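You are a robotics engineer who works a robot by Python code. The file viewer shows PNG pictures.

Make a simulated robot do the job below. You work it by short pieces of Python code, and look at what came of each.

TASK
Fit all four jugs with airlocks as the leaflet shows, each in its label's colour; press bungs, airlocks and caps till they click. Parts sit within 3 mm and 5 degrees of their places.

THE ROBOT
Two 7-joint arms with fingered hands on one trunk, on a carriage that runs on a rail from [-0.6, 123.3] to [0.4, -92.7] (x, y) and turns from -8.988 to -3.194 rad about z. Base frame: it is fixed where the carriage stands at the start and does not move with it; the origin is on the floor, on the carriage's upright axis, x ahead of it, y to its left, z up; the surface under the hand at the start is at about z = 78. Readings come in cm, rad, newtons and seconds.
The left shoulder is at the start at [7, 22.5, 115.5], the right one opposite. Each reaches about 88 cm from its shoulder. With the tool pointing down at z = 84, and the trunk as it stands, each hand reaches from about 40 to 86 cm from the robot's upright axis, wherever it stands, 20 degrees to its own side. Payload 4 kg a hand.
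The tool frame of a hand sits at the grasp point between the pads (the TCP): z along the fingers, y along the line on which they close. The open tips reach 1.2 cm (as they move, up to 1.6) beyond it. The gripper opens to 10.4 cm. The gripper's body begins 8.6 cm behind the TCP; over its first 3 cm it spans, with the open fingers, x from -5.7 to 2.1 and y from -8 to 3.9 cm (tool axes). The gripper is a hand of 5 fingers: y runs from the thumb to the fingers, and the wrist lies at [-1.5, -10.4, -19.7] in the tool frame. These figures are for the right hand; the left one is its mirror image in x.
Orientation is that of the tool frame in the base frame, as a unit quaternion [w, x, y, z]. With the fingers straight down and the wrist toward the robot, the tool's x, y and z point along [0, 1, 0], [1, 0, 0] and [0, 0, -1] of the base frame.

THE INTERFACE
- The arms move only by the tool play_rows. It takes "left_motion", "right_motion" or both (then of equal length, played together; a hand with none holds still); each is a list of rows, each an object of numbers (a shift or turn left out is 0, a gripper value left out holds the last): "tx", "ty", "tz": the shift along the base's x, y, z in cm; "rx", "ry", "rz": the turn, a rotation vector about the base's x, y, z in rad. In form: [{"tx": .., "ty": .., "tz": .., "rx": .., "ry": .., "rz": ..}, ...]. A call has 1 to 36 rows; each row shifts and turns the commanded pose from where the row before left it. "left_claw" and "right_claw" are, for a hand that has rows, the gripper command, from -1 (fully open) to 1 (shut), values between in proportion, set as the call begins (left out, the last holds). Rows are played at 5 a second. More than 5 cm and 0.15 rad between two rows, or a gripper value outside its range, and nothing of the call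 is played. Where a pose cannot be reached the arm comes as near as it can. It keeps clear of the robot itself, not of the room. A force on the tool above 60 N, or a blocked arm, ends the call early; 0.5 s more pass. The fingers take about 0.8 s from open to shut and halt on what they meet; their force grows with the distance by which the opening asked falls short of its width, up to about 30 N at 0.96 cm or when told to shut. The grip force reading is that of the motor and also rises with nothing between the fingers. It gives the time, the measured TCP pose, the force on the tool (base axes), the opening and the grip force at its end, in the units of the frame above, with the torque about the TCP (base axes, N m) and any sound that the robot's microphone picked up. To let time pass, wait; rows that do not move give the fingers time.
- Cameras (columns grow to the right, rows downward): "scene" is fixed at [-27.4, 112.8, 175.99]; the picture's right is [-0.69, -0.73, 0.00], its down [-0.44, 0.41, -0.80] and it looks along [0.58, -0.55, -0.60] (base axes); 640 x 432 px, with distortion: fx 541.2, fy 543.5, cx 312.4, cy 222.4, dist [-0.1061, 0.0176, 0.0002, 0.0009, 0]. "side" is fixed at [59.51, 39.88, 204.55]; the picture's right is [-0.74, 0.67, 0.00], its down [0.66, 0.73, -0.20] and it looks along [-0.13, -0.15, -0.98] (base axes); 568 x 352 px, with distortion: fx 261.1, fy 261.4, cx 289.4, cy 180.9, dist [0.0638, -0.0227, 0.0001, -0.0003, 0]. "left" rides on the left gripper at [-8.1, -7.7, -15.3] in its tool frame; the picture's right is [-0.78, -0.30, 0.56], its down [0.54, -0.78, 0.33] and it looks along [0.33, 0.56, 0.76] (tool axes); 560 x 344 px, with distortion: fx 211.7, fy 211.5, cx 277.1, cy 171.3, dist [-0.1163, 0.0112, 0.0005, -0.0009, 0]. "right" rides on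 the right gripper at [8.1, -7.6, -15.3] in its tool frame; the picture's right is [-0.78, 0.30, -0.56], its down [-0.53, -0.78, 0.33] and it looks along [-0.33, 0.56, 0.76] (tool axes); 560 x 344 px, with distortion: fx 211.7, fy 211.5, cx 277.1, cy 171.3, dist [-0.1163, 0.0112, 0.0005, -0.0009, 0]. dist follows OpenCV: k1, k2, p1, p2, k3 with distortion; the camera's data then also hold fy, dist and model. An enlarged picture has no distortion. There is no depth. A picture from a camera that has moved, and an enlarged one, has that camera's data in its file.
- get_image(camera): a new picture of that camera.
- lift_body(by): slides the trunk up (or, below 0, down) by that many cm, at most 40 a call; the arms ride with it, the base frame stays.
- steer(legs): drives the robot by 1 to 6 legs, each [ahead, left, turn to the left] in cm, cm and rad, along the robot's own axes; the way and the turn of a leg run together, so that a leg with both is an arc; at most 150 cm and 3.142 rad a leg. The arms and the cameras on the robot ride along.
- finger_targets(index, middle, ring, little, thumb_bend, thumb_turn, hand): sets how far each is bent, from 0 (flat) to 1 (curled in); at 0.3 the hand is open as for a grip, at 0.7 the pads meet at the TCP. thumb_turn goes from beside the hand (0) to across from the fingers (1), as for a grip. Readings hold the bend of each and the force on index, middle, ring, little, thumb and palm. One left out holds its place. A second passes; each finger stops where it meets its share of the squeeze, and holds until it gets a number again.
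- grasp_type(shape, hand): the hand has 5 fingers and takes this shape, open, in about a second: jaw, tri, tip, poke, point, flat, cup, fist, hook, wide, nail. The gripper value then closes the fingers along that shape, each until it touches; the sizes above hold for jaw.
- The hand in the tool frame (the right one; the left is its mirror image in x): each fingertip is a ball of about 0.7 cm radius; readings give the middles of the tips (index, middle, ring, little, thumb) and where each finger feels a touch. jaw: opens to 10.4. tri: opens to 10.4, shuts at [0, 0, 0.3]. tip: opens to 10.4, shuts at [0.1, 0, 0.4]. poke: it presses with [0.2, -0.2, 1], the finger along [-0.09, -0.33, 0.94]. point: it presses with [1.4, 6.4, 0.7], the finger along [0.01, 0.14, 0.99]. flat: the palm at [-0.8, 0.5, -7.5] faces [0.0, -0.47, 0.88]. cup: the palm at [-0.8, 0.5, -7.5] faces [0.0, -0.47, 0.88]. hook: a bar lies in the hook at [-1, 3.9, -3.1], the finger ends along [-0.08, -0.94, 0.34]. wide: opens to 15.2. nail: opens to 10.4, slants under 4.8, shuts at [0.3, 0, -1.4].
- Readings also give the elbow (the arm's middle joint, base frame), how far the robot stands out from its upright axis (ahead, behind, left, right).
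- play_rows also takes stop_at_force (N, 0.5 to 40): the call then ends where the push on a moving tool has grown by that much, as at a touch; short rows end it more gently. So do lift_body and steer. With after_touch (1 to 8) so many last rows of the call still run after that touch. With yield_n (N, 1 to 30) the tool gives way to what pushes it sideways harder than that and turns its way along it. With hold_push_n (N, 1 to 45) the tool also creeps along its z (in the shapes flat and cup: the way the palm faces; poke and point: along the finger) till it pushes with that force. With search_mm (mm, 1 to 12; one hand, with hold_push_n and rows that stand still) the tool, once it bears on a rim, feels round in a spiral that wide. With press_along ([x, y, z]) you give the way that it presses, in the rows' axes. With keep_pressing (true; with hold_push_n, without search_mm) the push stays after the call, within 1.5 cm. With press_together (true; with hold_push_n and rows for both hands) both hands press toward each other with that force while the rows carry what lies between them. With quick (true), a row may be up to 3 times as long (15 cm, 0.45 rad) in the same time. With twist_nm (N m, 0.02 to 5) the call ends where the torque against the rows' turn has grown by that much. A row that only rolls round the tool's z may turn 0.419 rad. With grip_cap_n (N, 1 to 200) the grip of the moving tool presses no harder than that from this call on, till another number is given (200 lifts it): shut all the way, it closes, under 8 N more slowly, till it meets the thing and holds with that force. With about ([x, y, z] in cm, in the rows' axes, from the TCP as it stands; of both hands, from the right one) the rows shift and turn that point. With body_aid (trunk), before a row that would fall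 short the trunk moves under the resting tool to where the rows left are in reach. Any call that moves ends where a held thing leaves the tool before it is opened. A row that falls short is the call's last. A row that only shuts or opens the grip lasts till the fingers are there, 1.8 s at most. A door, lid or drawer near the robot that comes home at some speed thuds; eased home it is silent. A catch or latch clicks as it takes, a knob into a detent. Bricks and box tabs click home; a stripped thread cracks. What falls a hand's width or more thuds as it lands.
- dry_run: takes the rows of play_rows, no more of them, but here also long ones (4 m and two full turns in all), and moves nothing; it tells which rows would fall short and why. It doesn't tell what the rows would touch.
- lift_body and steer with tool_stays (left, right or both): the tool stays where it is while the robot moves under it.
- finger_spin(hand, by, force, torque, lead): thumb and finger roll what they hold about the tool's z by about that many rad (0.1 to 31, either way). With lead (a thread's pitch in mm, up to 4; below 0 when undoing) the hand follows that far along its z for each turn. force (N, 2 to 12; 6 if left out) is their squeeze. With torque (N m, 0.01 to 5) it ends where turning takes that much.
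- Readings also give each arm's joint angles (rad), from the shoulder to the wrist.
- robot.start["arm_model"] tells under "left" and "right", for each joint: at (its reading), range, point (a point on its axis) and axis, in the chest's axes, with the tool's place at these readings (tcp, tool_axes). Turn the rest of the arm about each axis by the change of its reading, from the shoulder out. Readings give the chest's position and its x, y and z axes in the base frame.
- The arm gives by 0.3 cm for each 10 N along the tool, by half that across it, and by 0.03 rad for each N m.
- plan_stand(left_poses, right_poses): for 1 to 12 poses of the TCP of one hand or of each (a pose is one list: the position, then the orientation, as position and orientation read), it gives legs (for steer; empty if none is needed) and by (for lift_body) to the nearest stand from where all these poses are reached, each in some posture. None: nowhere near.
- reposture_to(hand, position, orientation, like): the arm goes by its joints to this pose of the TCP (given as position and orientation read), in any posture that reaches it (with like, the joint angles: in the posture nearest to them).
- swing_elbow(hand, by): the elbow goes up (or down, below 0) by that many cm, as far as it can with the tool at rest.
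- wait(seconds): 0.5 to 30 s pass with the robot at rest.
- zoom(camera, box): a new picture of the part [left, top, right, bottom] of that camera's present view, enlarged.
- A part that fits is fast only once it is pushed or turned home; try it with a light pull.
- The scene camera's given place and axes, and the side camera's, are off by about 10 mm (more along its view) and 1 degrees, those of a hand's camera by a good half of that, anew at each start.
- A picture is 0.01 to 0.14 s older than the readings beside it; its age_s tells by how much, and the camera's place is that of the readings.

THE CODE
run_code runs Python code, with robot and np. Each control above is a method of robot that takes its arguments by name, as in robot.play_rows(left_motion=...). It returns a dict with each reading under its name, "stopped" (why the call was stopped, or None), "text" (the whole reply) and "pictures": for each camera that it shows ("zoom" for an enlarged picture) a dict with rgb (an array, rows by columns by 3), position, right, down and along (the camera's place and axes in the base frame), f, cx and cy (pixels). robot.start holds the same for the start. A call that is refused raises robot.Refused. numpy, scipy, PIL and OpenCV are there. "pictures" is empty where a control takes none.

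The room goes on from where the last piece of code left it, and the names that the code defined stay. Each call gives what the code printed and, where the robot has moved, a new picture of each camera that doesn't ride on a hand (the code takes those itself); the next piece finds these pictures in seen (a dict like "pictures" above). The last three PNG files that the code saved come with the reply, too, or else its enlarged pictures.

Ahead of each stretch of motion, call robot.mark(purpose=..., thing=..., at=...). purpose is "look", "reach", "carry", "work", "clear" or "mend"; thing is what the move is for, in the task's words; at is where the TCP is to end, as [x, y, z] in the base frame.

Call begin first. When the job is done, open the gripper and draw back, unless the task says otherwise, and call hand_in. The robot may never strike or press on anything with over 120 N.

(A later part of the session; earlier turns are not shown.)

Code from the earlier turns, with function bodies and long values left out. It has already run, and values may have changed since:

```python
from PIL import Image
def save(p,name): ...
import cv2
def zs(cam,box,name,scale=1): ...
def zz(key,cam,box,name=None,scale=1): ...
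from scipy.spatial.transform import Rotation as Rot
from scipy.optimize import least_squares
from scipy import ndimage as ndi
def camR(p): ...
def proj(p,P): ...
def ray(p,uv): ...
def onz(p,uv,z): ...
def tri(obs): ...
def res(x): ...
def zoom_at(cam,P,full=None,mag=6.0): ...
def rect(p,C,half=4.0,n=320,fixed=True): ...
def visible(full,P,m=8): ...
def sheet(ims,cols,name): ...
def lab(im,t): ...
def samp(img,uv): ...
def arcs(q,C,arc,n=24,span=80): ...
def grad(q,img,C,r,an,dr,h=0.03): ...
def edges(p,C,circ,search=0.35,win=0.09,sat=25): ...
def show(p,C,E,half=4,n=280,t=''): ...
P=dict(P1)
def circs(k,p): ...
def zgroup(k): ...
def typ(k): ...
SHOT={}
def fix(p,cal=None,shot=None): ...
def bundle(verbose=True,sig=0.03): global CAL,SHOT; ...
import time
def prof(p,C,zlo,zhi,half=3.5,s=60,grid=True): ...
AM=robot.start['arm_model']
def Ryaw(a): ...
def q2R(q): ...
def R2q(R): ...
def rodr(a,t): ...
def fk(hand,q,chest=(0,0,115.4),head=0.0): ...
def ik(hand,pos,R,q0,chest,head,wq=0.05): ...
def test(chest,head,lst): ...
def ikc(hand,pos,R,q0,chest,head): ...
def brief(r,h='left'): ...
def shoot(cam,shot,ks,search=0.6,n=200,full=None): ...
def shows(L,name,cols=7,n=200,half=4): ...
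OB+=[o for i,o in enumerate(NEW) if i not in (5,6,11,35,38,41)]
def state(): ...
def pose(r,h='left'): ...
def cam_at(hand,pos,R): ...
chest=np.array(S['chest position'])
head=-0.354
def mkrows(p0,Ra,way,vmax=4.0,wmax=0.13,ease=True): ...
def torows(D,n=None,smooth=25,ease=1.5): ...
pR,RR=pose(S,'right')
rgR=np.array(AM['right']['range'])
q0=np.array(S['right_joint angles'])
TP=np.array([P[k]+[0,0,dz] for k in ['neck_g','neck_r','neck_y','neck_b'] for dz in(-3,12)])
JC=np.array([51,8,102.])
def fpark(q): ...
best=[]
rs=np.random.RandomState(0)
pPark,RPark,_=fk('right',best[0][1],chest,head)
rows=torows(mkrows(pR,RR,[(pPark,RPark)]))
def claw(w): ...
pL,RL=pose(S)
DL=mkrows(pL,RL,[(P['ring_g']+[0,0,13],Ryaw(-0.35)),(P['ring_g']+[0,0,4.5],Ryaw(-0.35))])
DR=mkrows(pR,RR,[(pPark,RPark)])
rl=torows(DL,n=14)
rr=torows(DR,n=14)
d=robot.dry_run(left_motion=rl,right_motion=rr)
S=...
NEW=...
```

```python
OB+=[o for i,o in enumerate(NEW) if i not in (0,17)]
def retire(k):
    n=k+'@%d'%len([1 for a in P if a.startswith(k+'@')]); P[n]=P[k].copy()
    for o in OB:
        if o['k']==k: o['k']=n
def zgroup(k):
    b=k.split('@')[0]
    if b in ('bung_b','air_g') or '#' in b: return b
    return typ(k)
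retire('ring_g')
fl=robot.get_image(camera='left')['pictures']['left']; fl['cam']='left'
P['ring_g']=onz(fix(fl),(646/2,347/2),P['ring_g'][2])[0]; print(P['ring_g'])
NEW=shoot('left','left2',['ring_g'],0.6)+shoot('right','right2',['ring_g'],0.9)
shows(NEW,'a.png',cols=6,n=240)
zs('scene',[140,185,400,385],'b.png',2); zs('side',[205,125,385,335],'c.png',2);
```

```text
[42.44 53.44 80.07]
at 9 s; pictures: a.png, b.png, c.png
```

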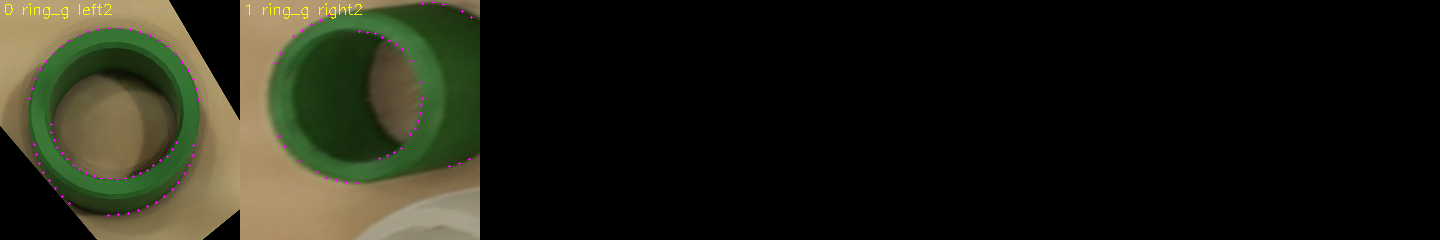

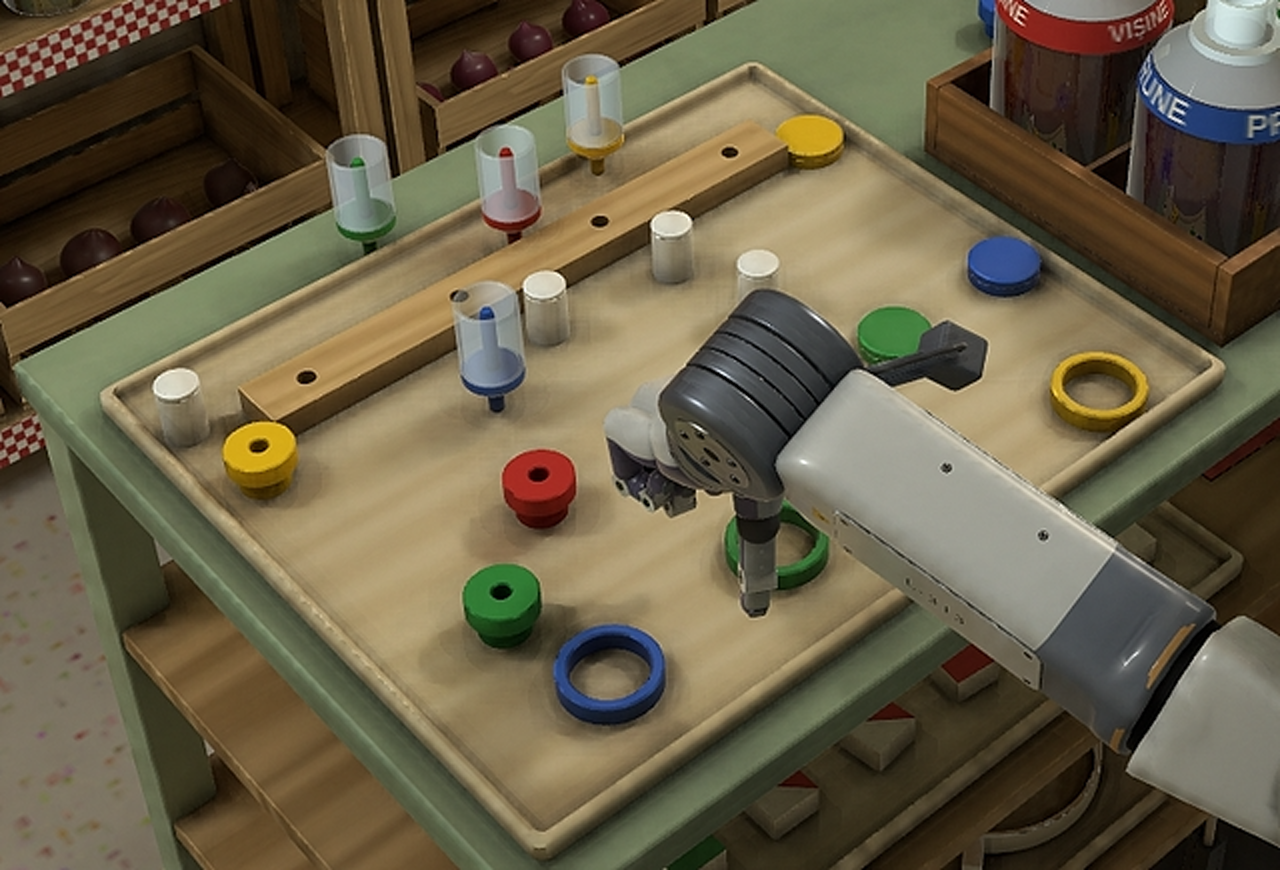

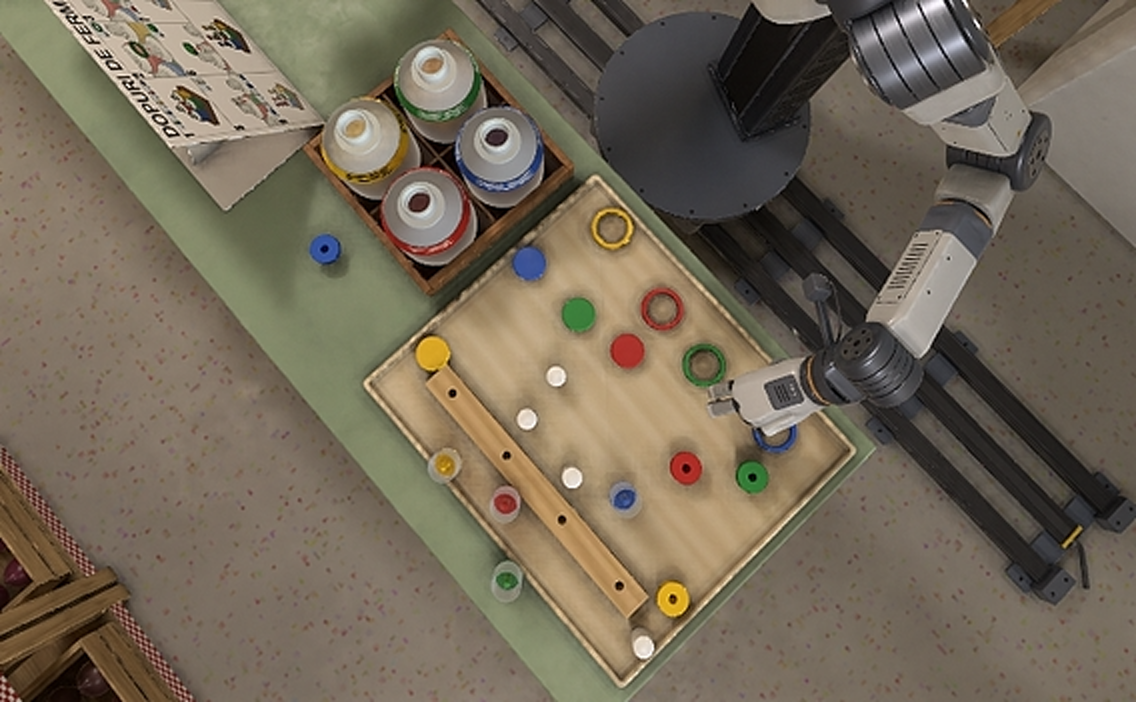

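```python
OB+=NEW[:1]+shoot('side','side0',['ring_g'],0.6)
for o in OB:
    if o['shot']=='right2' and typ(o['k'])!='neck': o['w']=0.4
t=time.time(); sd=bundle(); print({k:v.round(3) for k,v in SHOT.items()},time.time()-t)
```

```text
scene [-0.58 -0.15  2.71] [-0.26 -0.92 -0.85] sd [0.21 0.1  0.3 ] [0.03 0.06 0.05]
side [0.31 0.43 0.63] [ 0.44 -0.06  0.01] sd [0.14 0.19 0.24] [0.06 0.06 0.07]
left [-0.1  -0.12  0.05] [-0.37 -0.03  0.1 ] sd [0.09 0.08 0.17] [0.07 0.06 0.07]
right [ 0.27 -0.28  0.16] [-0.46  0.76 -0.22] sd [0.12 0.1  0.13] [0.06 0.06 0.08]
air_b [62.93 58.4  86.99] sd [0.13 0.12 0.1 ]
air_g [80.75 55.7  86.39] sd [0.13 0.13 0.1 ]
air_r [74.68 48.57 86.99] sd [0.12 0.12 0.1 ]
air_y [77.33 39.77 86.99] sd [0.12 0.11 0.1 ]
bung_b [71.46  6.46 80.92] sd [0.11 0.1  0.1 ]
bung_g [48.56 68.13 81.53] sd [0.14 0.13 0.1 ]
bung_r [54.3  61.45 81.53] sd [0.13 0.12 0.1 ]
bung_y [66.76 71.92 81.53] sd [0.14 0.14 0.1 ]
cap_b [51.48 27.   79.85] sd [0.11 0.1  0.1 ]
cap_g [51.12 36.91 79.85] sd [0.11 0.1  0.1 ]
cap_r [49.49 45.11 79.85] sd [0.12 0.11 0.1 ]
cap_y [69.67 27.4  79.85] sd [0.11 0.1  0.1 ]
fl1 [73.37 73.28 82.6 ] sd [0.14 0.14 0.1 ]
fl2 [66.27 52.12 82.6 ] sd [0.12 0.12 0.1 ]
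fl3 [65.71 42.61 82.6 ] sd [0.12 0.11 0.1 ]
fl4 [59.12 41.07 82.6 ] sd [0.11 0.1  0.1 ]
neck_b [45.05 14.17 97.7 ] sd [0.11 0.1  0.1 ]
neck_g [44.87  1.58 97.7 ] sd [0.11 0.1  0.1 ]
neck_r [57.64 14.03 97.7 ] sd [0.1 0.1 0.1]
neck_y [57.46  1.43 97.7 ] sd [0.1 0.1 0.1]
ring_b [41.87 66.2  79.91] sd [0.14 0.13 0.1 ]
ring_g [42.97 53.59 79.91] sd [0.13 0.11 0.1 ]
ring_g@0 [41.3  58.49 79.91] sd [0.13 0.12 0.1 ]
ring_r [41.98 44.17 79.91] sd [0.12 0.1  0.1 ]
ring_y [39.45 31.15 79.91] sd [0.12 0.1  0.1 ]
{'ring': {'o': [-0.08, 2.894], 'i': [-0.08, 2.216], 'b': [-1.215, 2.894]}, 'cap': {'o': [-0.08, 2.307], 'b': [-1.222, 2.307]}, 'bung': {'o': [-0.08, 2.044], 'h': [-0.05, 0.532]}, 'fl': {'o': [0.0, 1.299]}, 'air': {'o': [0.0, 1.878]}, 'neck': {'o': [0.0, 1.987], 'i': [0.0, 1.602]}}
median abs 0.011 poor: [('neck_b', 'side0', np.float64(0.07)), ('cap_y', 'right2', np.float64(0.05))]
{'left0': array([ 0.07,  0.02, -0.08,  0.  , -0.  , -0.  ]), 'left1': array([-0.06,  0.01,  0.07, -0.  ,  0.  ,  0.  ]), 'left2': array([-0.01, -0.04,  0.01, -0.  , -0.  , -0.  ]), 'right0': array([-0.04, -0.03,  0.04, -0.  , -0.  ,  0.  ]), 'right1': array([ 0.04,  0.02, -0.06,  0.  ,  0.  , -0.  ]), 'right2': array([ 0.01,  0.01,  0.02, -0.  ,  0.  , -0.  ])} 5.221464395523071
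at 9 s; pictures: 211_zoom.png
```

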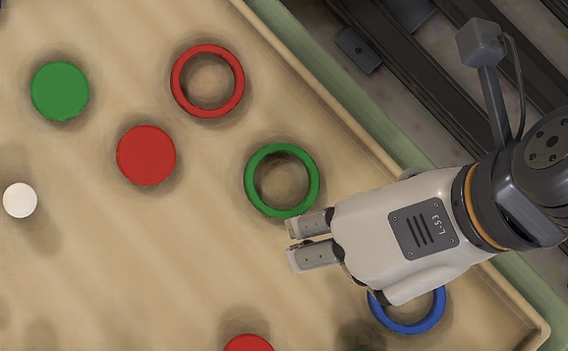

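```python
def go(way,w=None,vmax=4.0,wmax=0.13,n=None,smooth=25,check=True,tail=0,**kw):
    global S
    p0,Ra=pose(S); rows=torows(mkrows(p0,Ra,way,vmax,wmax),n=n,smooth=smooth)+[dict(tx=0.0)]*tail
    if check:
        d=robot.dry_run(left_motion=rows)
        if 'every row' not in d['text']: print('DRY:',d['text'][:400]); raise RuntimeError('out of reach')
    if w is not None: kw['left_claw']=claw(w)
    S=robot.play_rows(left_motion=rows,**kw); brief(S); return S
def rel(d,n=1,w=None,tail=0,**kw):
    global S
    rows=[dict(tx=float(d[0])/n,ty=float(d[1])/n,tz=float(d[2])/n)]*n+[dict(tx=0.0)]*tail
    if w is not None: kw['left_claw']=claw(w)
    S=robot.play_rows(left_motion=rows,**kw); brief(S); return S
def brief(r,h='left'):
    print('t',r['clock'],'stopped',r['stopped'],'pos',np.array(r[h+'_position']),'F',r[h+'_wrist_force'],'M',r[h+'_moment'],'w',r[h+'_width'],'grip',r[h+'_finger_force'],'ff',r[h+'_finger forces'])
    ex=[l for l in r['text'].split('\n') if not l.startswith(('left_','right_','clock','trunk travel','robot x','stands out','chest','left joints allow','right joints allow'))]
    if ex: print('   >>',' / '.join(ex))
c=P['ring_g']; Rg=Ryaw(-0.35)
robot.mark(purpose='reach',thing='green ring',at=[c[0],c[1],79.9])
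go([([c[0],c[1],83.2],Rg),([c[0],c[1],80.3],Rg)],vmax=2.5,smooth=12)
p0,_=pose(S)
rel([0,0,79.55-p0[2]],n=5,stop_at_force=2.0)
print(S['left_fingertips'])
def look(name='a.png',mag=2.6,dz=0):
    p0,R_=pose(S); p=zoom_at('left',p0+[0,0,dz],mag=mag); Image.fromarray(cv2.resize(p['rgb'],None,fx=2,fy=2,interpolation=cv2.INTER_CUBIC)).save(name); return p
look();
```

```text
t 10.8 stopped None pos [43.02 53.42 80.34] F [0.3, -0.9, 0.3] M [0.0, -0.03, 0.02] w 7.13 grip 0.0 ff [0.0, 0.0, 0.1, 0.0, 0.1, 0.0]
t 12.4 stopped stopped in row 5 (left hand): the force on the tool changed by as much as was asked; the commanded pose now lies on the row's line, as far along as the tool got pos [42.95 53.66 79.82] F [0.2, 0.8, 1.1] M [0.0, 0.02, 0.01] w 7.13 grip 0.0 ff [0.0, 0.4, 0.0, 0.0, 0.0, 0.0]
   >> stopped in row 5 (left hand): the force on the tool changed by as much as was asked; the commanded pose now lies on the row's line, as far along as the tool got
[[-0.86, 4.33, 0.4], [0.82, 4.31, 0.34], [2.45, -0.75, -5.54], [3.61, -0.86, -6.18], [-0.05, -4.27, 0.26]]
at 12 s; pictures: scene, side, a.png
```

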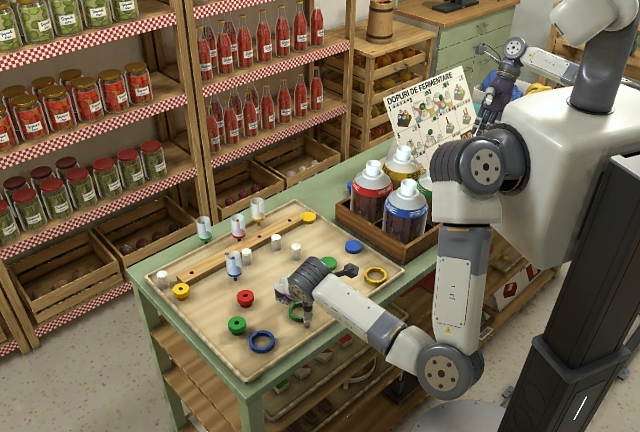

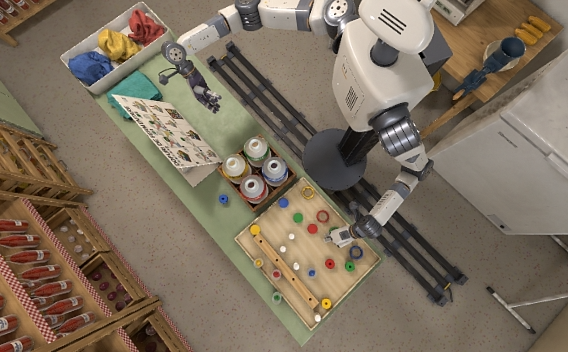

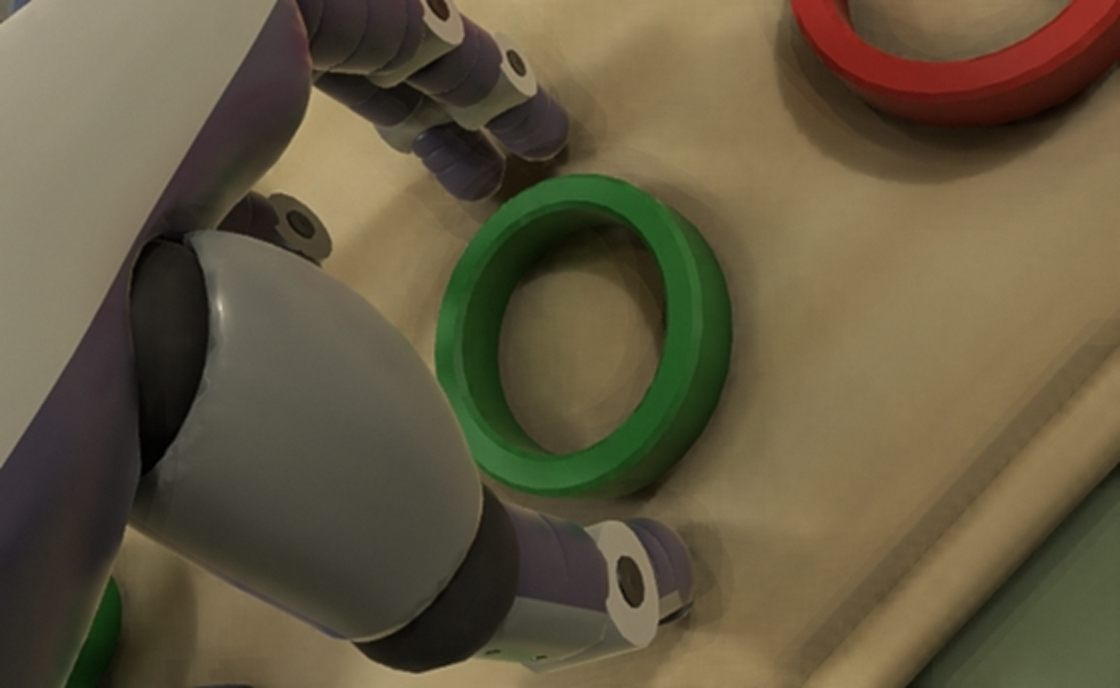

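```python
rel([0,0,0.06],n=1,w=0,grip_cap_n=14,tail=3)
print(S['left_fingertips']); look();
```

```text
t 14.4 stopped None pos [42.96 53.61 79.92] F [-0.7, -0.2, 1.3] M [0.0, -0.03, -0.02] w 4.83 grip 13.8 ff [7.1, 7.2, 0.1, 0.0, 13.1, 0.1]
[[-0.85, 3.18, 0.46], [0.76, 3.02, 0.37], [2.42, -0.71, -6.25], [3.56, -0.79, -6.74], [0.03, -3.27, 0.28]]
at 14 s; pictures: scene, side, a.png
```

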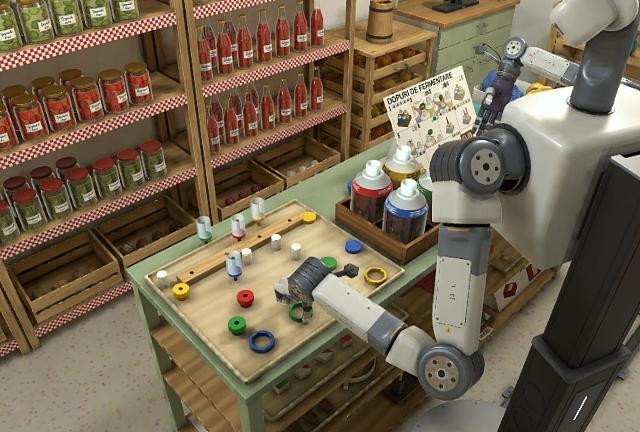

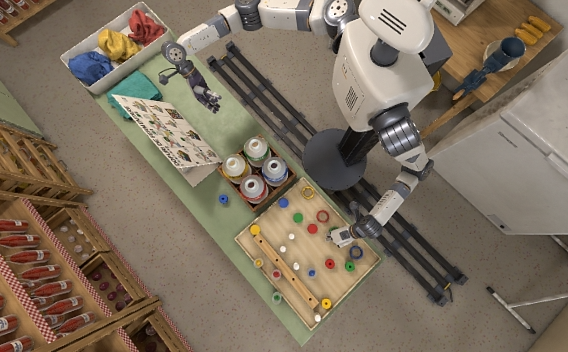

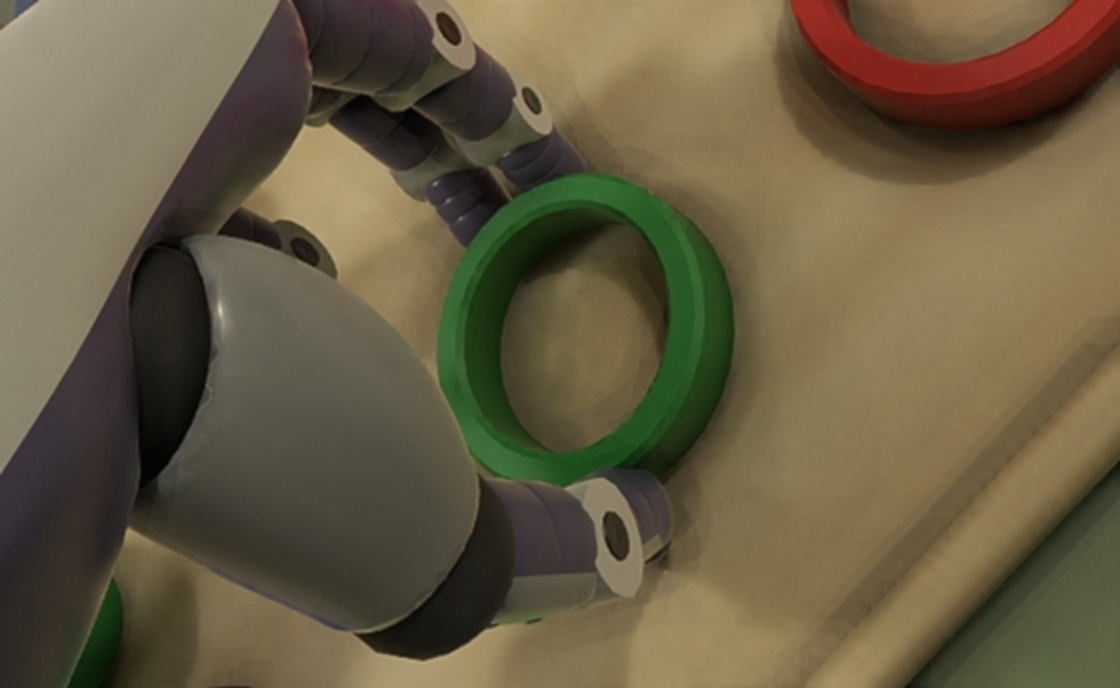

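```python
retire('ring_g')
YJ=-0.7; RJ=Ryaw(YJ)
p0,Ra=pose(S); c=P['neck_g']
robot.mark(purpose='carry',thing='green ring',at=[c[0],c[1],96.1])
go([(p0+[0,0,9],Ra),([45,36,101.5],Ryaw(-0.5)),([c[0],c[1]+6,104],RJ),([c[0],c[1],103],RJ),([c[0],c[1],100.1],RJ)],smooth=20,tail=1)
print(S['left_joint angles'],S['left_elbow'])
pl=look(dz=-1)
pr=zoom_at('right',c+[0,0,1],mag=5); Image.fromarray(cv2.resize(pr['rgb'],None,fx=2,fy=2,interpolation=cv2.INTER_CUBIC)).save('b.png')
```

```text
DRY: left hand would fall short: row 8, 9, 10 (row 8: joint 4 at its end (1 is at the shoulder); short by 3.1 cm and 0.017 rad; another posture of the arm reaches the last pose; with body_aid the robot looks for a place from which the rows are in reach)
left fingertips at the last pose, as now bent (base frame): [[46.7, -1.1, 99.6], [47.7, 0.2, 99.6], [45.7, 4.0, 106.2], [46.5, 4.9, 106.8], [42.3, 3.7,
Traceback (most recent call last):
  File "code25", line 6, in <module>
    go([(p0+[0,0,9],Ra),([45,36,101.5],Ryaw(-0.5)),([c[0],c[1]+6,104],RJ),([c[0],c[1],103],RJ),([c[0],c[1],100.1],RJ)],smooth=20,tail=1)
    ~~^^^^^^^^^^^^^^^^^^^^^^^^^^^^^^^^^^^^^^^^^^^^^^^^^^^^^^^^^^^^^^^^^^^^^^^^^^^^^^^^^^^^^^^^^^^^^^^^^^^^^^^^^^^^^^^^^^^^^^^^^^^^^^^^^^
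  File "code23", line 7, in go
    if 'every row' not in d['text']: print('DRY:',d['text'][:400]); raise RuntimeError('out of reach')
                                                                    ^^^^^^^^^^^^^^^^^^^^^^^^^^^^^^^^^^
RuntimeError: out of reach
at 14 s; pictures: scene, side
```

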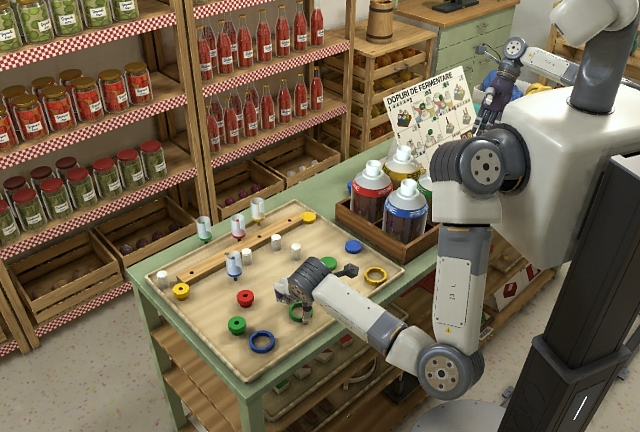

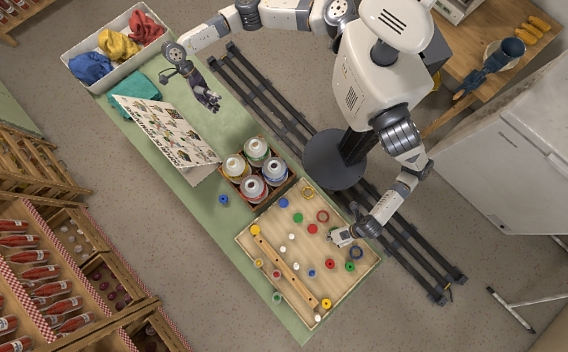

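```python
go([(p0+[0,0,7],Ra),([54,34,100.5],Ryaw(-0.5)),([49,13,104],RJ),([c[0],c[1],103.5],RJ),([c[0],c[1],100.1],RJ)],smooth=20,tail=1)
print(S['left_joint angles'],S['left_elbow'])
pl=look(dz=-1)
pr=zoom_at('right',c+[0,0,1],mag=5); Image.fromarray(cv2.resize(pr['rgb'],None,fx=2,fy=2,interpolation=cv2.INTER_CUBIC)).save('b.png')
```

```text
t 18.9 stopped None pos [ 44.81   1.73 100.01] F [-0.2, 0.2, 0.1] M [0.01, -0.02, -0.01] w 4.83 grip 13.9 ff [6.9, 6.8, 0.0, 0.0, 12.8, 0.0]
[0.787, 0.22, -0.972, 1.979, 0.386, -1.702, 0.803] [39.54, 37.45, 104.08]
at 19 s; pictures: scene, side, a.png, b.png
```

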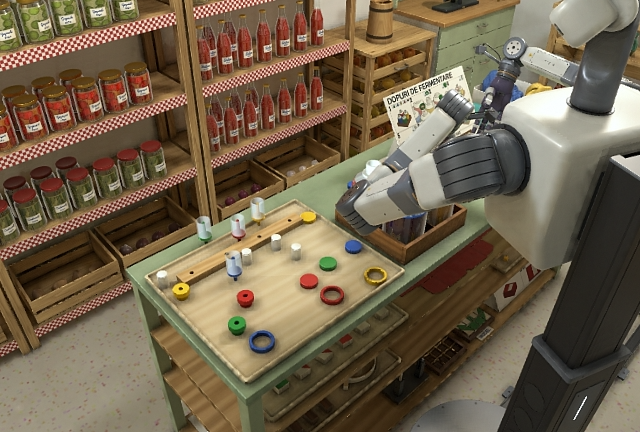

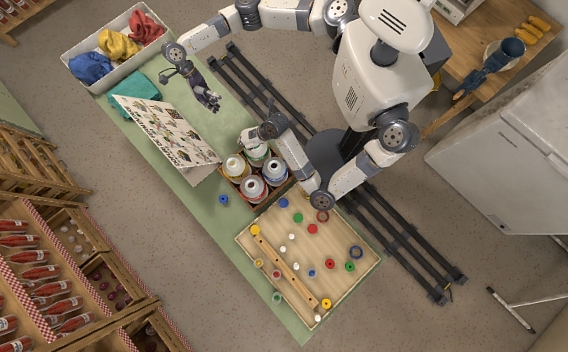

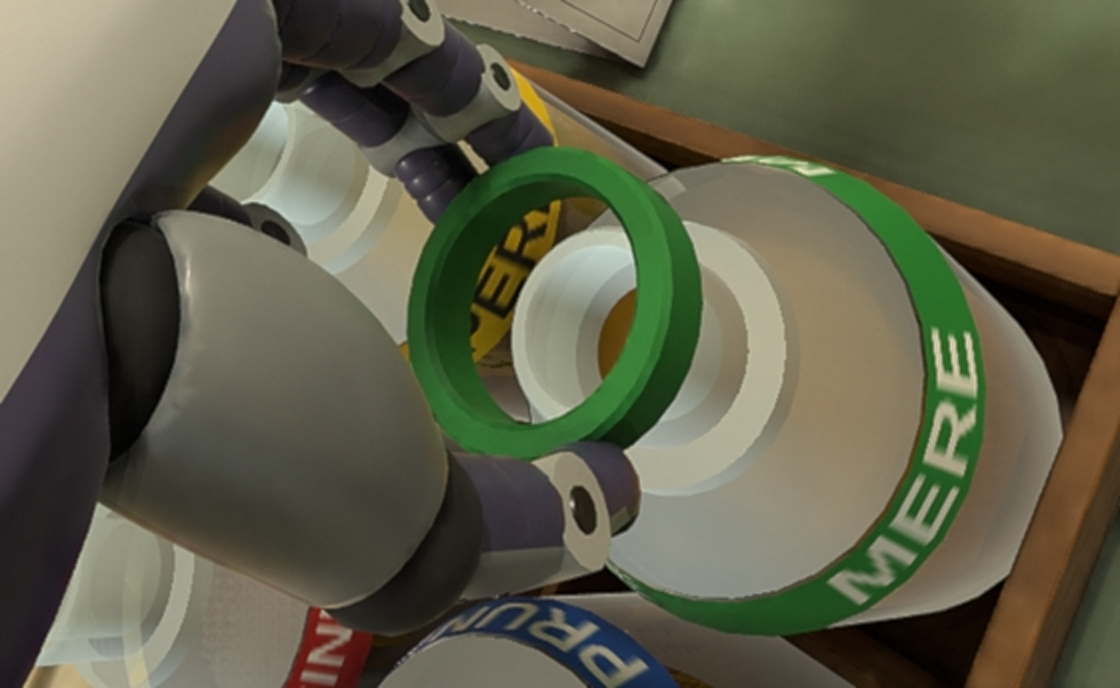

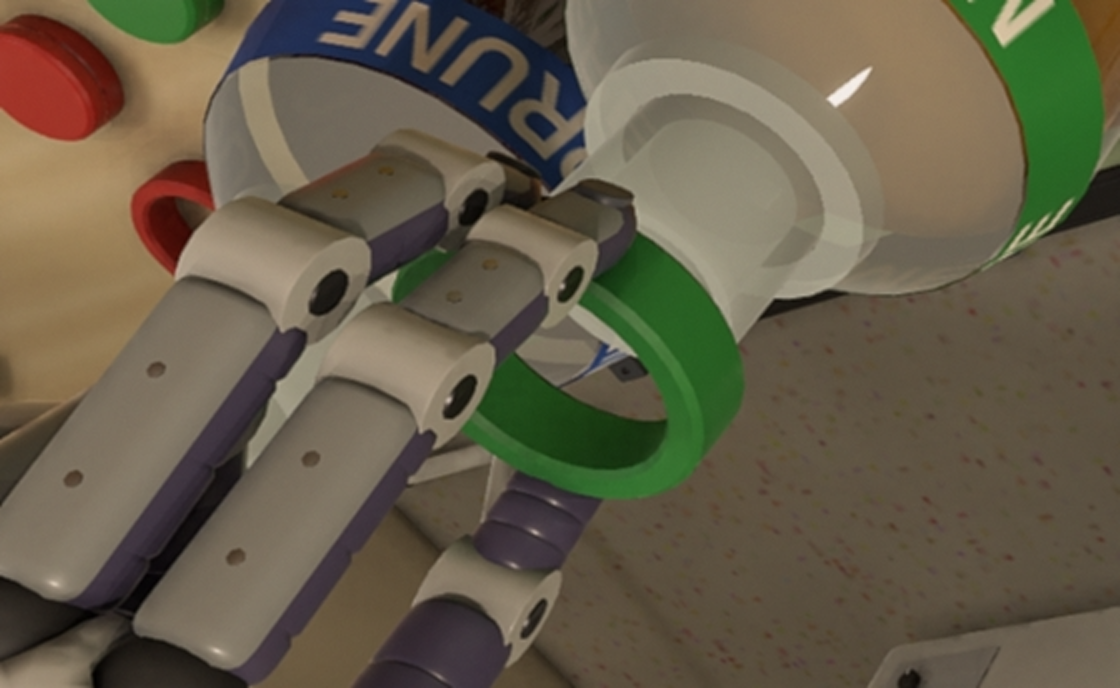

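```python
def tiltR(t): return Rot.from_rotvec([t[0],t[1],0]).as_matrix()
def cpts(x,dz,r,an):
    return x[:3]+np.c_[r*np.cos(an),r*np.sin(an),np.full(len(an),dz)]@tiltR(x[3:5]).T
def prep(p):
    if 'img' not in p: p['img']=ndi.gaussian_filter(np.sqrt(p['rgb'].astype(np.float32)*255),(0.9,0.9,0))
    return p['img']
def fit3d(pics,circ,x0,prior=(.5,.5,.3,.1,.1),coarse=0.4,wins=(0.14,0.09,0.06),mask=None,name=None,thr=5,zs_=(0,),wt=None):
    x0=np.r_[x0,0,0][:5].astype(float); x=x0.copy(); Q=[fix(p) for p in pics]; I=[prep(p) for p in pics]; prior=np.array(prior,float)
    CI=[c if isinstance(c,dict) else c for c in (circ if isinstance(circ,list) else [circ]*len(pics))]
    AN=[{nm:arcs(q,x,c[2],n=36,span=c[3] if len(c)>3 else 80) for nm,c in ci.items()} for q,ci in zip(Q,CI)]
    if coarse:
        g=np.arange(-coarse,coarse+1e-6,0.04); D=np.array([[a,b,c_] for a in g for b in g for c_ in zs_]); sc=np.zeros(len(D))
        for q,img,an,ci in zip(Q,I,AN,CI):
            for nm,c in ci.items():
                a=cpts(x,c[0],c[1]+.04,an[nm])[None]+D[:,None]; b=cpts(x,c[0],c[1]-.04,an[nm])[None]+D[:,None]
                sc+=np.tanh(np.linalg.norm(samp(img,proj(q,a.reshape(-1,3)))-samp(img,proj(q,b.reshape(-1,3))),axis=1)/40).reshape(len(D),-1).mean(1)
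        x[:3]+=D[sc.argmax()]
    for win in wins:
        E=[]
        for j,(q,img,an,ci) in enumerate(zip(Q,I,AN,CI)):
            s=q['f']/((x[:3]-q['position'])@q['along'])
            for nm,c in ci.items():
                a=an[nm]; u=proj(q,cpts(x,c[0],c[1],a)); tg=proj(q,cpts(x,c[0],c[1],a+.01))-u; nrm=np.c_[tg[:,1],-tg[:,0]]/np.linalg.norm(tg,axis=1)[:,None]
                dr=np.arange(-win*s,win*s+.01,0.2); pp=u[:,None]+nrm[:,None]*dr[None,:,None]
                G=np.linalg.norm(samp(img,(pp+nrm[:,None]*1.2).reshape(-1,2))-samp(img,(pp-nrm[:,None]*1.2).reshape(-1,2)),axis=1).reshape(len(a),-1)
                i=G.argmax(1); e=u+nrm*dr[i][:,None]; Hh,Ww=img.shape[:2]
                ok=(i>0)&(i<len(dr)-1)&(G.max(1)>thr)&(e[:,0]>2)&(e[:,0]<Ww-3)&(e[:,1]>2)&(e[:,1]<Hh-3)
                if mask is not None: ok&=mask(pics[j],e,nrm)
                if ok.sum()>2: E.append((j,c,a[ok],e[ok],nrm[ok],s))
        def rr(x): return np.concatenate([((proj(Q[j],cpts(x,c[0],c[1],a))-e)*nrm).sum(1)/s*(wt[j] if wt else 1) for j,c,a,e,nrm,s in E])
        def f(x):
            e=rr(x)/0.025; return np.r_[np.sign(e)*np.sqrt(np.log1p(e*e))*0.6,(x-x0)/prior]
        s_=least_squares(f,x,x_scale=[1,1,1,.3,.3]); x=s_.x
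    sd=np.sqrt(np.diag(np.linalg.inv(s_.jac.T@s_.jac))); e=np.abs(rr(x))
    ims=[]
    for j,(p,q) in enumerate(zip(pics,Q)):
        im=cv2.resize(p['rgb'],None,fx=1.25,fy=1.25,interpolation=cv2.INTER_CUBIC)
        for nm,c in CI[j].items():
            for u in proj(q,cpts(x,c[0],c[1],AN[j][nm])): cv2.circle(im,(int((u[0]+.5)*1.25),int((u[1]+.5)*1.25)),1,(255,0,255),-1)
        ims.append(im)
    print('%s pos'%(name or ''),x[:3],'tilt deg',np.degrees(x[3:]),'sd',sd[:3],np.degrees(sd[3:]),'inl %d/%d'%((e<0.03).sum(),len(e)))
    return x,ims
RING={'o':[-0.08,2.894,'far'],'i':[-0.08,2.216,'near'],'b':[-1.215,2.894,'near'],'ib':[-1.215,2.216,'far',50]}
NECK={'o':[0,1.99,'far'],'i':[0,1.6,'near'],'i2':[0,1.62,'far',60],'c':[-2.8,2.95,'near',100]}
FIXT=(.5,.5,.02,1e-4,1e-4)
p0,Ra=pose(S)
pl=zoom_at('left',p0+[0,0,-2],mag=4); pr=zoom_at('right',p0+[0,0,-2],mag=6); pr['shot']='right2'
xr,im1=fit3d([pl],RING,p0,name='ring L'); xr2,im2=fit3d([pr],RING,p0,name='ring R')
xn,im3=fit3d([pl],NECK,P['neck_g'],prior=FIXT,name='neck L'); xn2,im4=fit3d([pr],NECK,P['neck_g'],prior=FIXT,name='neck R')
print(P['neck_g'],p0); sheet(im1+im2+im3+im4,2,'a.png')
```

```text
ring L pos [44.98  1.39 99.99] tilt deg [-0.14  1.18] sd [0.03 0.01 0.05] [0.37 0.34] inl 116/128
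ring R pos [ 45.01   1.34 100.15] tilt deg [-1.11  1.36] sd [0.04 0.11 0.07] [0.26 0.31] inl 73/91
neck L pos [44.88  1.49 97.69] tilt deg [0. 0.] sd [0.02 0.01 0.02] [0.01 0.01] inl 68/105
neck R pos [44.82  1.65 97.69] tilt deg [-0. -0.] sd [0.02 0.03 0.02] [0.01 0.01] inl 39/63
[44.87  1.58 97.7 ] [ 44.81   1.73 100.01]
at 19 s; pictures: a.png
```

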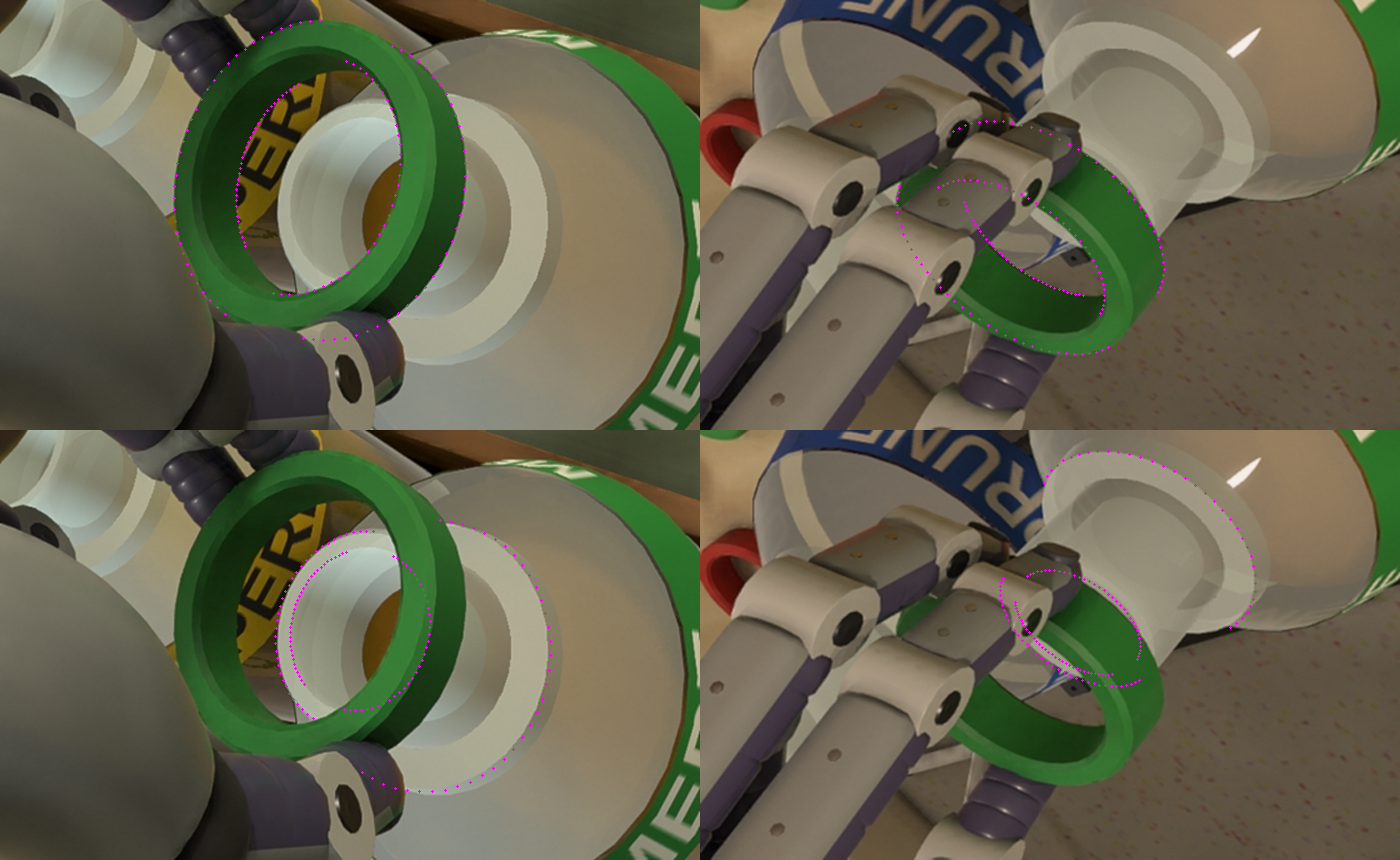

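```python
def play(ds,w=None,**kw):
    global S
    rows=[dict(zip(['tx','ty','tz','rx','ry','rz'],[float(v) for v in d])) for d in ds]
    if w is not None: kw['left_claw']=claw(w)
    S=robot.play_rows(left_motion=rows,**kw); brief(S); return S
play([(-0.12,0.12,-0.3)]+[(0,0,-0.5)]*6+[(0,0,-0.2)]*4,stop_at_force=3)
p0,Ra=pose(S)
pl=zoom_at('left',p0+[0,0,-1],mag=4); pr=zoom_at('right',p0+[0,0,0],mag=6); pr['shot']='right2'
xr,im1=fit3d([pl],RING,p0,name='ring L'); xr2,im2=fit3d([pr],RING,p0,name='ring R'); sheet(im1+im2,2,'a.png')
```

```text
t 21.9 stopped stopped in row 11 (left hand): the force on the tool changed by as much as was asked; the commanded pose now lies on the row's line, as far along as the tool got pos [44.59  1.81 96.3 ] F [0.6, -0.2, 0.5] M [-0.02, -0.01, -0.01] w 4.84 grip 14.0 ff [7.1, 6.9, 0.0, 0.1, 13.0, 0.1]
   >> stopped in row 11 (left hand): the force on the tool changed by as much as was asked; the commanded pose now lies on the row's line, as far along as the tool got
ring L pos [44.92  1.7  96.09] tilt deg [-0.52  1.79] sd [0.03 0.01 0.06] [0.43 0.34] inl 98/112
ring R pos [44.82  1.53 96.38] tilt deg [-0.34  0.12] sd [0.05 0.12 0.1 ] [0.29 0.43] inl 67/75
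at 22 s; pictures: scene, side, a.png
```

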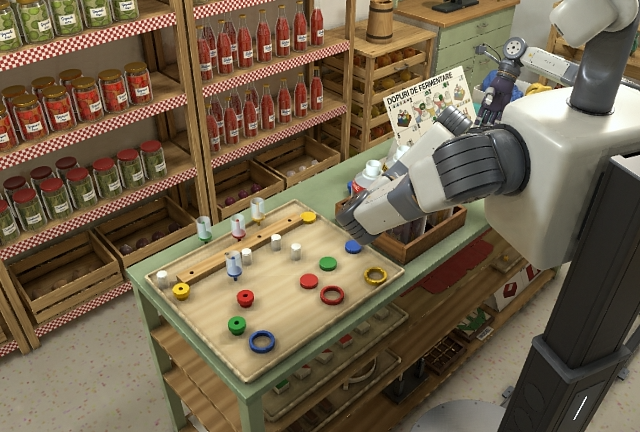

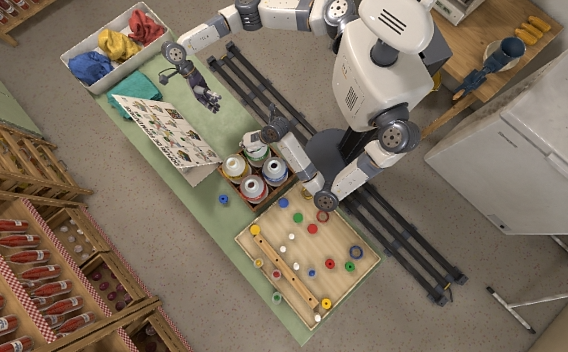

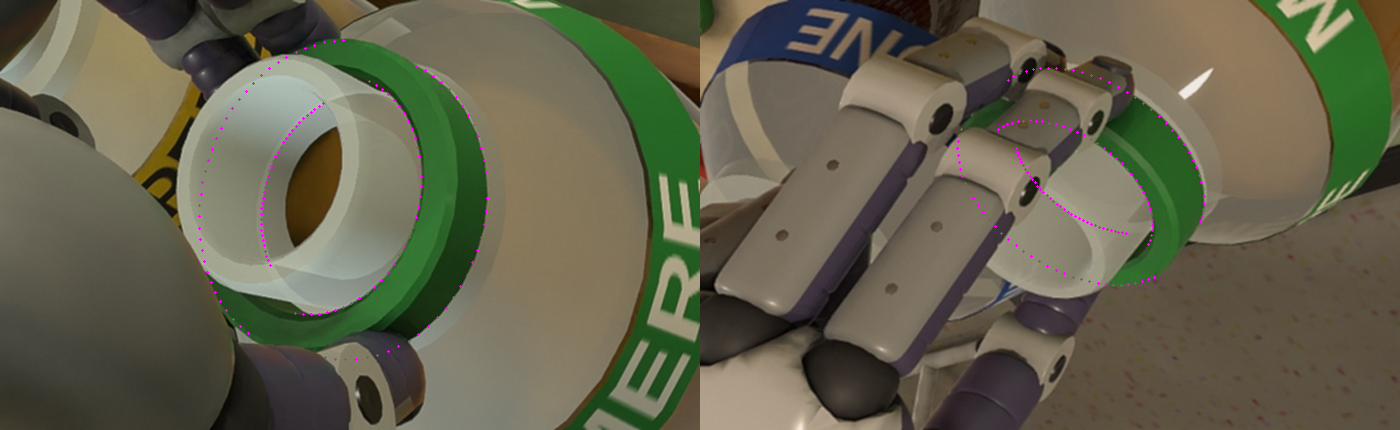

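```python
def release(w,thing):
    p0,_=pose(S); robot.mark(purpose='clear',thing=thing,at=[float(v) for v in p0+[0,0,6]])
    return play([(0,0,0)],w=w)
release(6.4,'green ring')
p0,Ra=pose(S); c=P['bung_g']; Rg=Ryaw(0.0)
robot.mark(purpose='reach',thing='green bung',at=[c[0],c[1],81.4])
go([(p0+[0,0,7.5],Ra),([49,13,104],RJ),([55,36,100],Ryaw(-0.4)),([c[0]+0.5,c[1]-2,90],Rg),([c[0],c[1],88],Rg),([c[0],c[1],84.3],Rg)],smooth=20,tail=1)
print(S['left_joint angles'],S['left_elbow'])
BUNG={'o':[-0.08,2.044,'far'],'h':[-0.05,0.532,'near'],'f':[-1.2,2.044,'near',70],'b':[-2.85,1.4,'near',50]}
pl=zoom_at('left',c+[0,0,-1],mag=4); xb,im=fit3d([pl],{k:BUNG[k] for k in 'oh'},c,prior=FIXT,name='bung'); print(c)
pr=zoom_at('right',P['neck_g']+[0,0,-1],mag=6); pr['shot']='right2'
xr2,im2=fit3d([pr],RING,P['neck_g']+[0,0,-1.52],prior=(.5,.5,.02,.01,.01),name='ring R')
sheet(im+im2+[prof(pl,xb[:3],-6,2.5,s=50)],2,'a.png')
```

```text
t 23.3 stopped None pos [44.59  1.8  96.26] F [-0.2, -0.5, 0.3] M [-0.02, 0.0, -0.02] w 6.53 grip 0.1 ff [0.0, 0.0, 0.0, 0.0, 0.1, 0.0]
t 28.4 stopped None pos [48.58 68.01 84.26] F [-0.7, 0.0, 0.6] M [-0.01, -0.01, -0.02] w 6.53 grip 0.0 ff [0.0, 0.1, 0.0, 0.1, 0.1, 0.0]
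[-0.801, 0.698, 0.735, 1.806, 0.962, -0.817, -0.003] [6.26, 67.89, 108.26]
bung pos [48.51 68.14 81.53] tilt deg [-0.  0.] sd [0.01 0.01 0.02] [0.01 0.01] inl 72/72
[48.56 68.13 81.53]
ring R pos [44.72  1.76 96.19] tilt deg [-0.09 -0.06] sd [0.01 0.03 0.02] [0.24 0.26] inl 93/99
slope 1.622
at 28 s; pictures: scene, side, a.png
```

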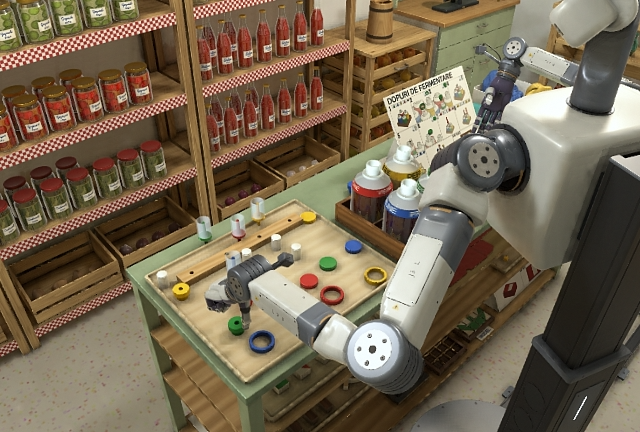

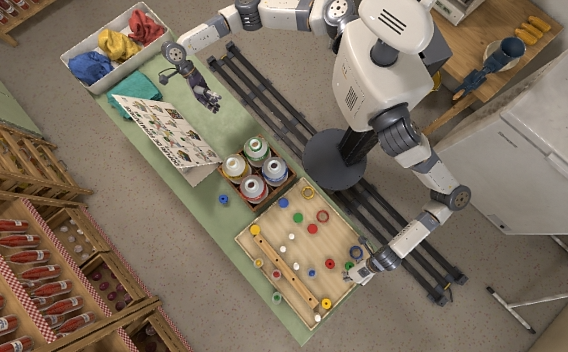

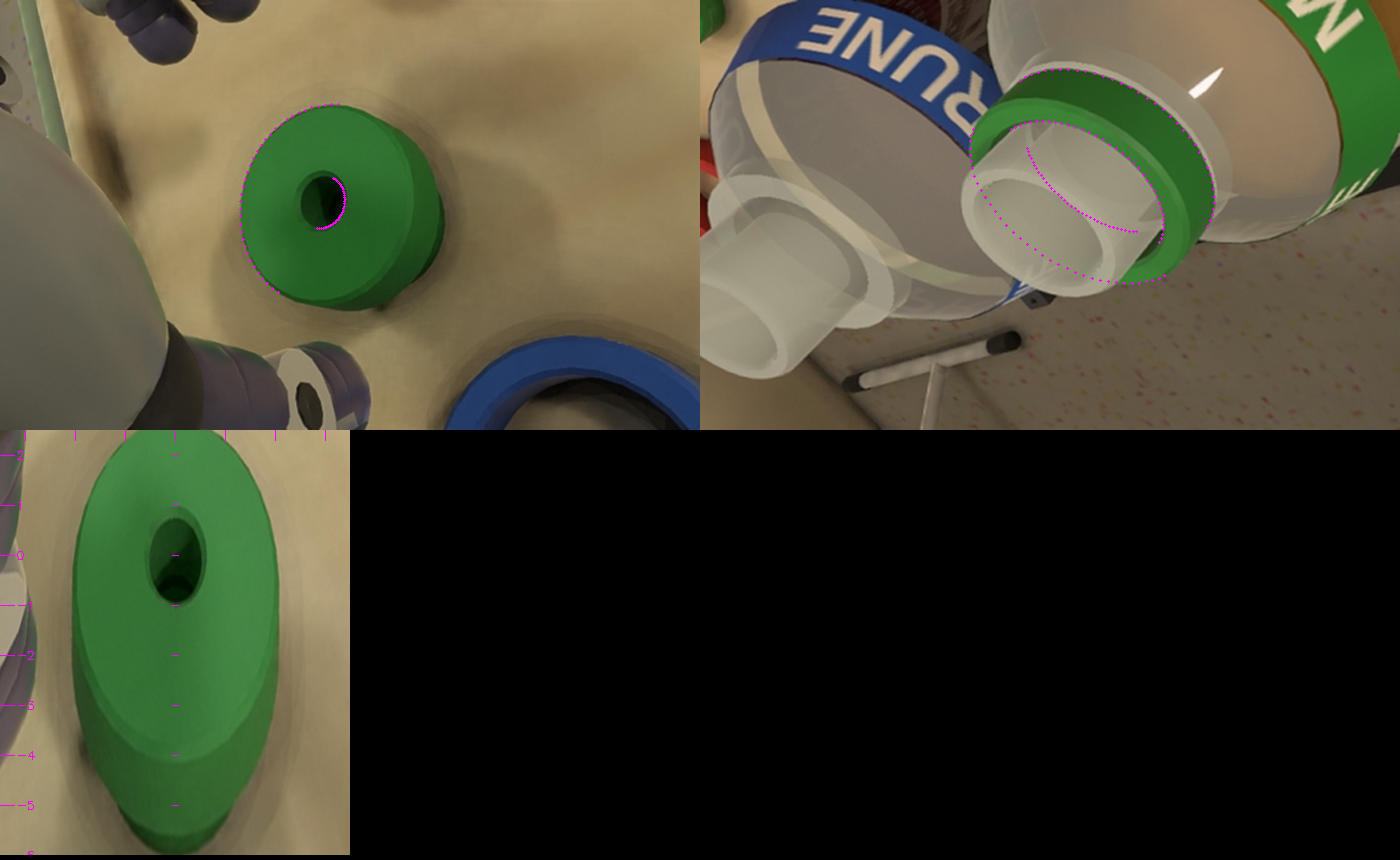

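```python
def grab(c,z,cap,Rg,n=4):
    p0,Ra=pose(S); d=np.array([c[0],c[1],z])-p0; w=Rot.from_matrix(Rg@Ra.T).as_rotvec()
    fr=np.array({3:[.35,.45,.2],4:[.22,.36,.28,.14],5:[.15,.27,.28,.2,.1]}[n]); fl=np.r_[.6,.4,np.zeros(n-2)]
    play([np.r_[d[:2]*a,d[2]*b,w*a] for a,b in zip(fl,fr)])
    play([(0,0,0)],w=0,grip_cap_n=cap); print(S['left_fingertips'])
grab(xb,81.40,30,Rg)
p0,Ra=pose(S); pl=zoom_at('left',p0+[0,0,-1],mag=4); xb2,im=fit3d([pl],{k:BUNG[k] for k in 'ohf'},xb[:3],name='bung'); print('in hand',Ra.T@(xb2[:3]-p0)); sheet(im,1,'a.png')
```

```text
t 29.6 stopped None pos [48.52 68.18 81.27] F [0.2, -0.7, -0.7] M [0.02, 0.0, 0.0] w 6.53 grip 0.1 ff [0.0, 0.0, 0.0, 0.0, 0.1, 0.0]
t 31.3 stopped None pos [48.53 68.18 81.3 ] F [-0.5, 0.3, -0.6] M [-0.02, 0.0, 0.0] w 3.03 grip 29.9 ff [12.6, 9.6, 0.0, 0.1, 23.4, 0.0]
[[-0.97, 2.29, 0.44], [0.91, 1.94, 0.3], [2.56, -0.7, -5.77], [3.56, -0.77, -6.34], [0.01, -2.58, 0.3]]
bung pos [48.55 68.07 81.67] tilt deg [2.08 0.1 ] sd [0.03 0.03 0.06] [0.71 0.79] inl 93/99
in hand [-0.11  0.02 -0.37]
at 31 s; pictures: scene, side, a.png
```

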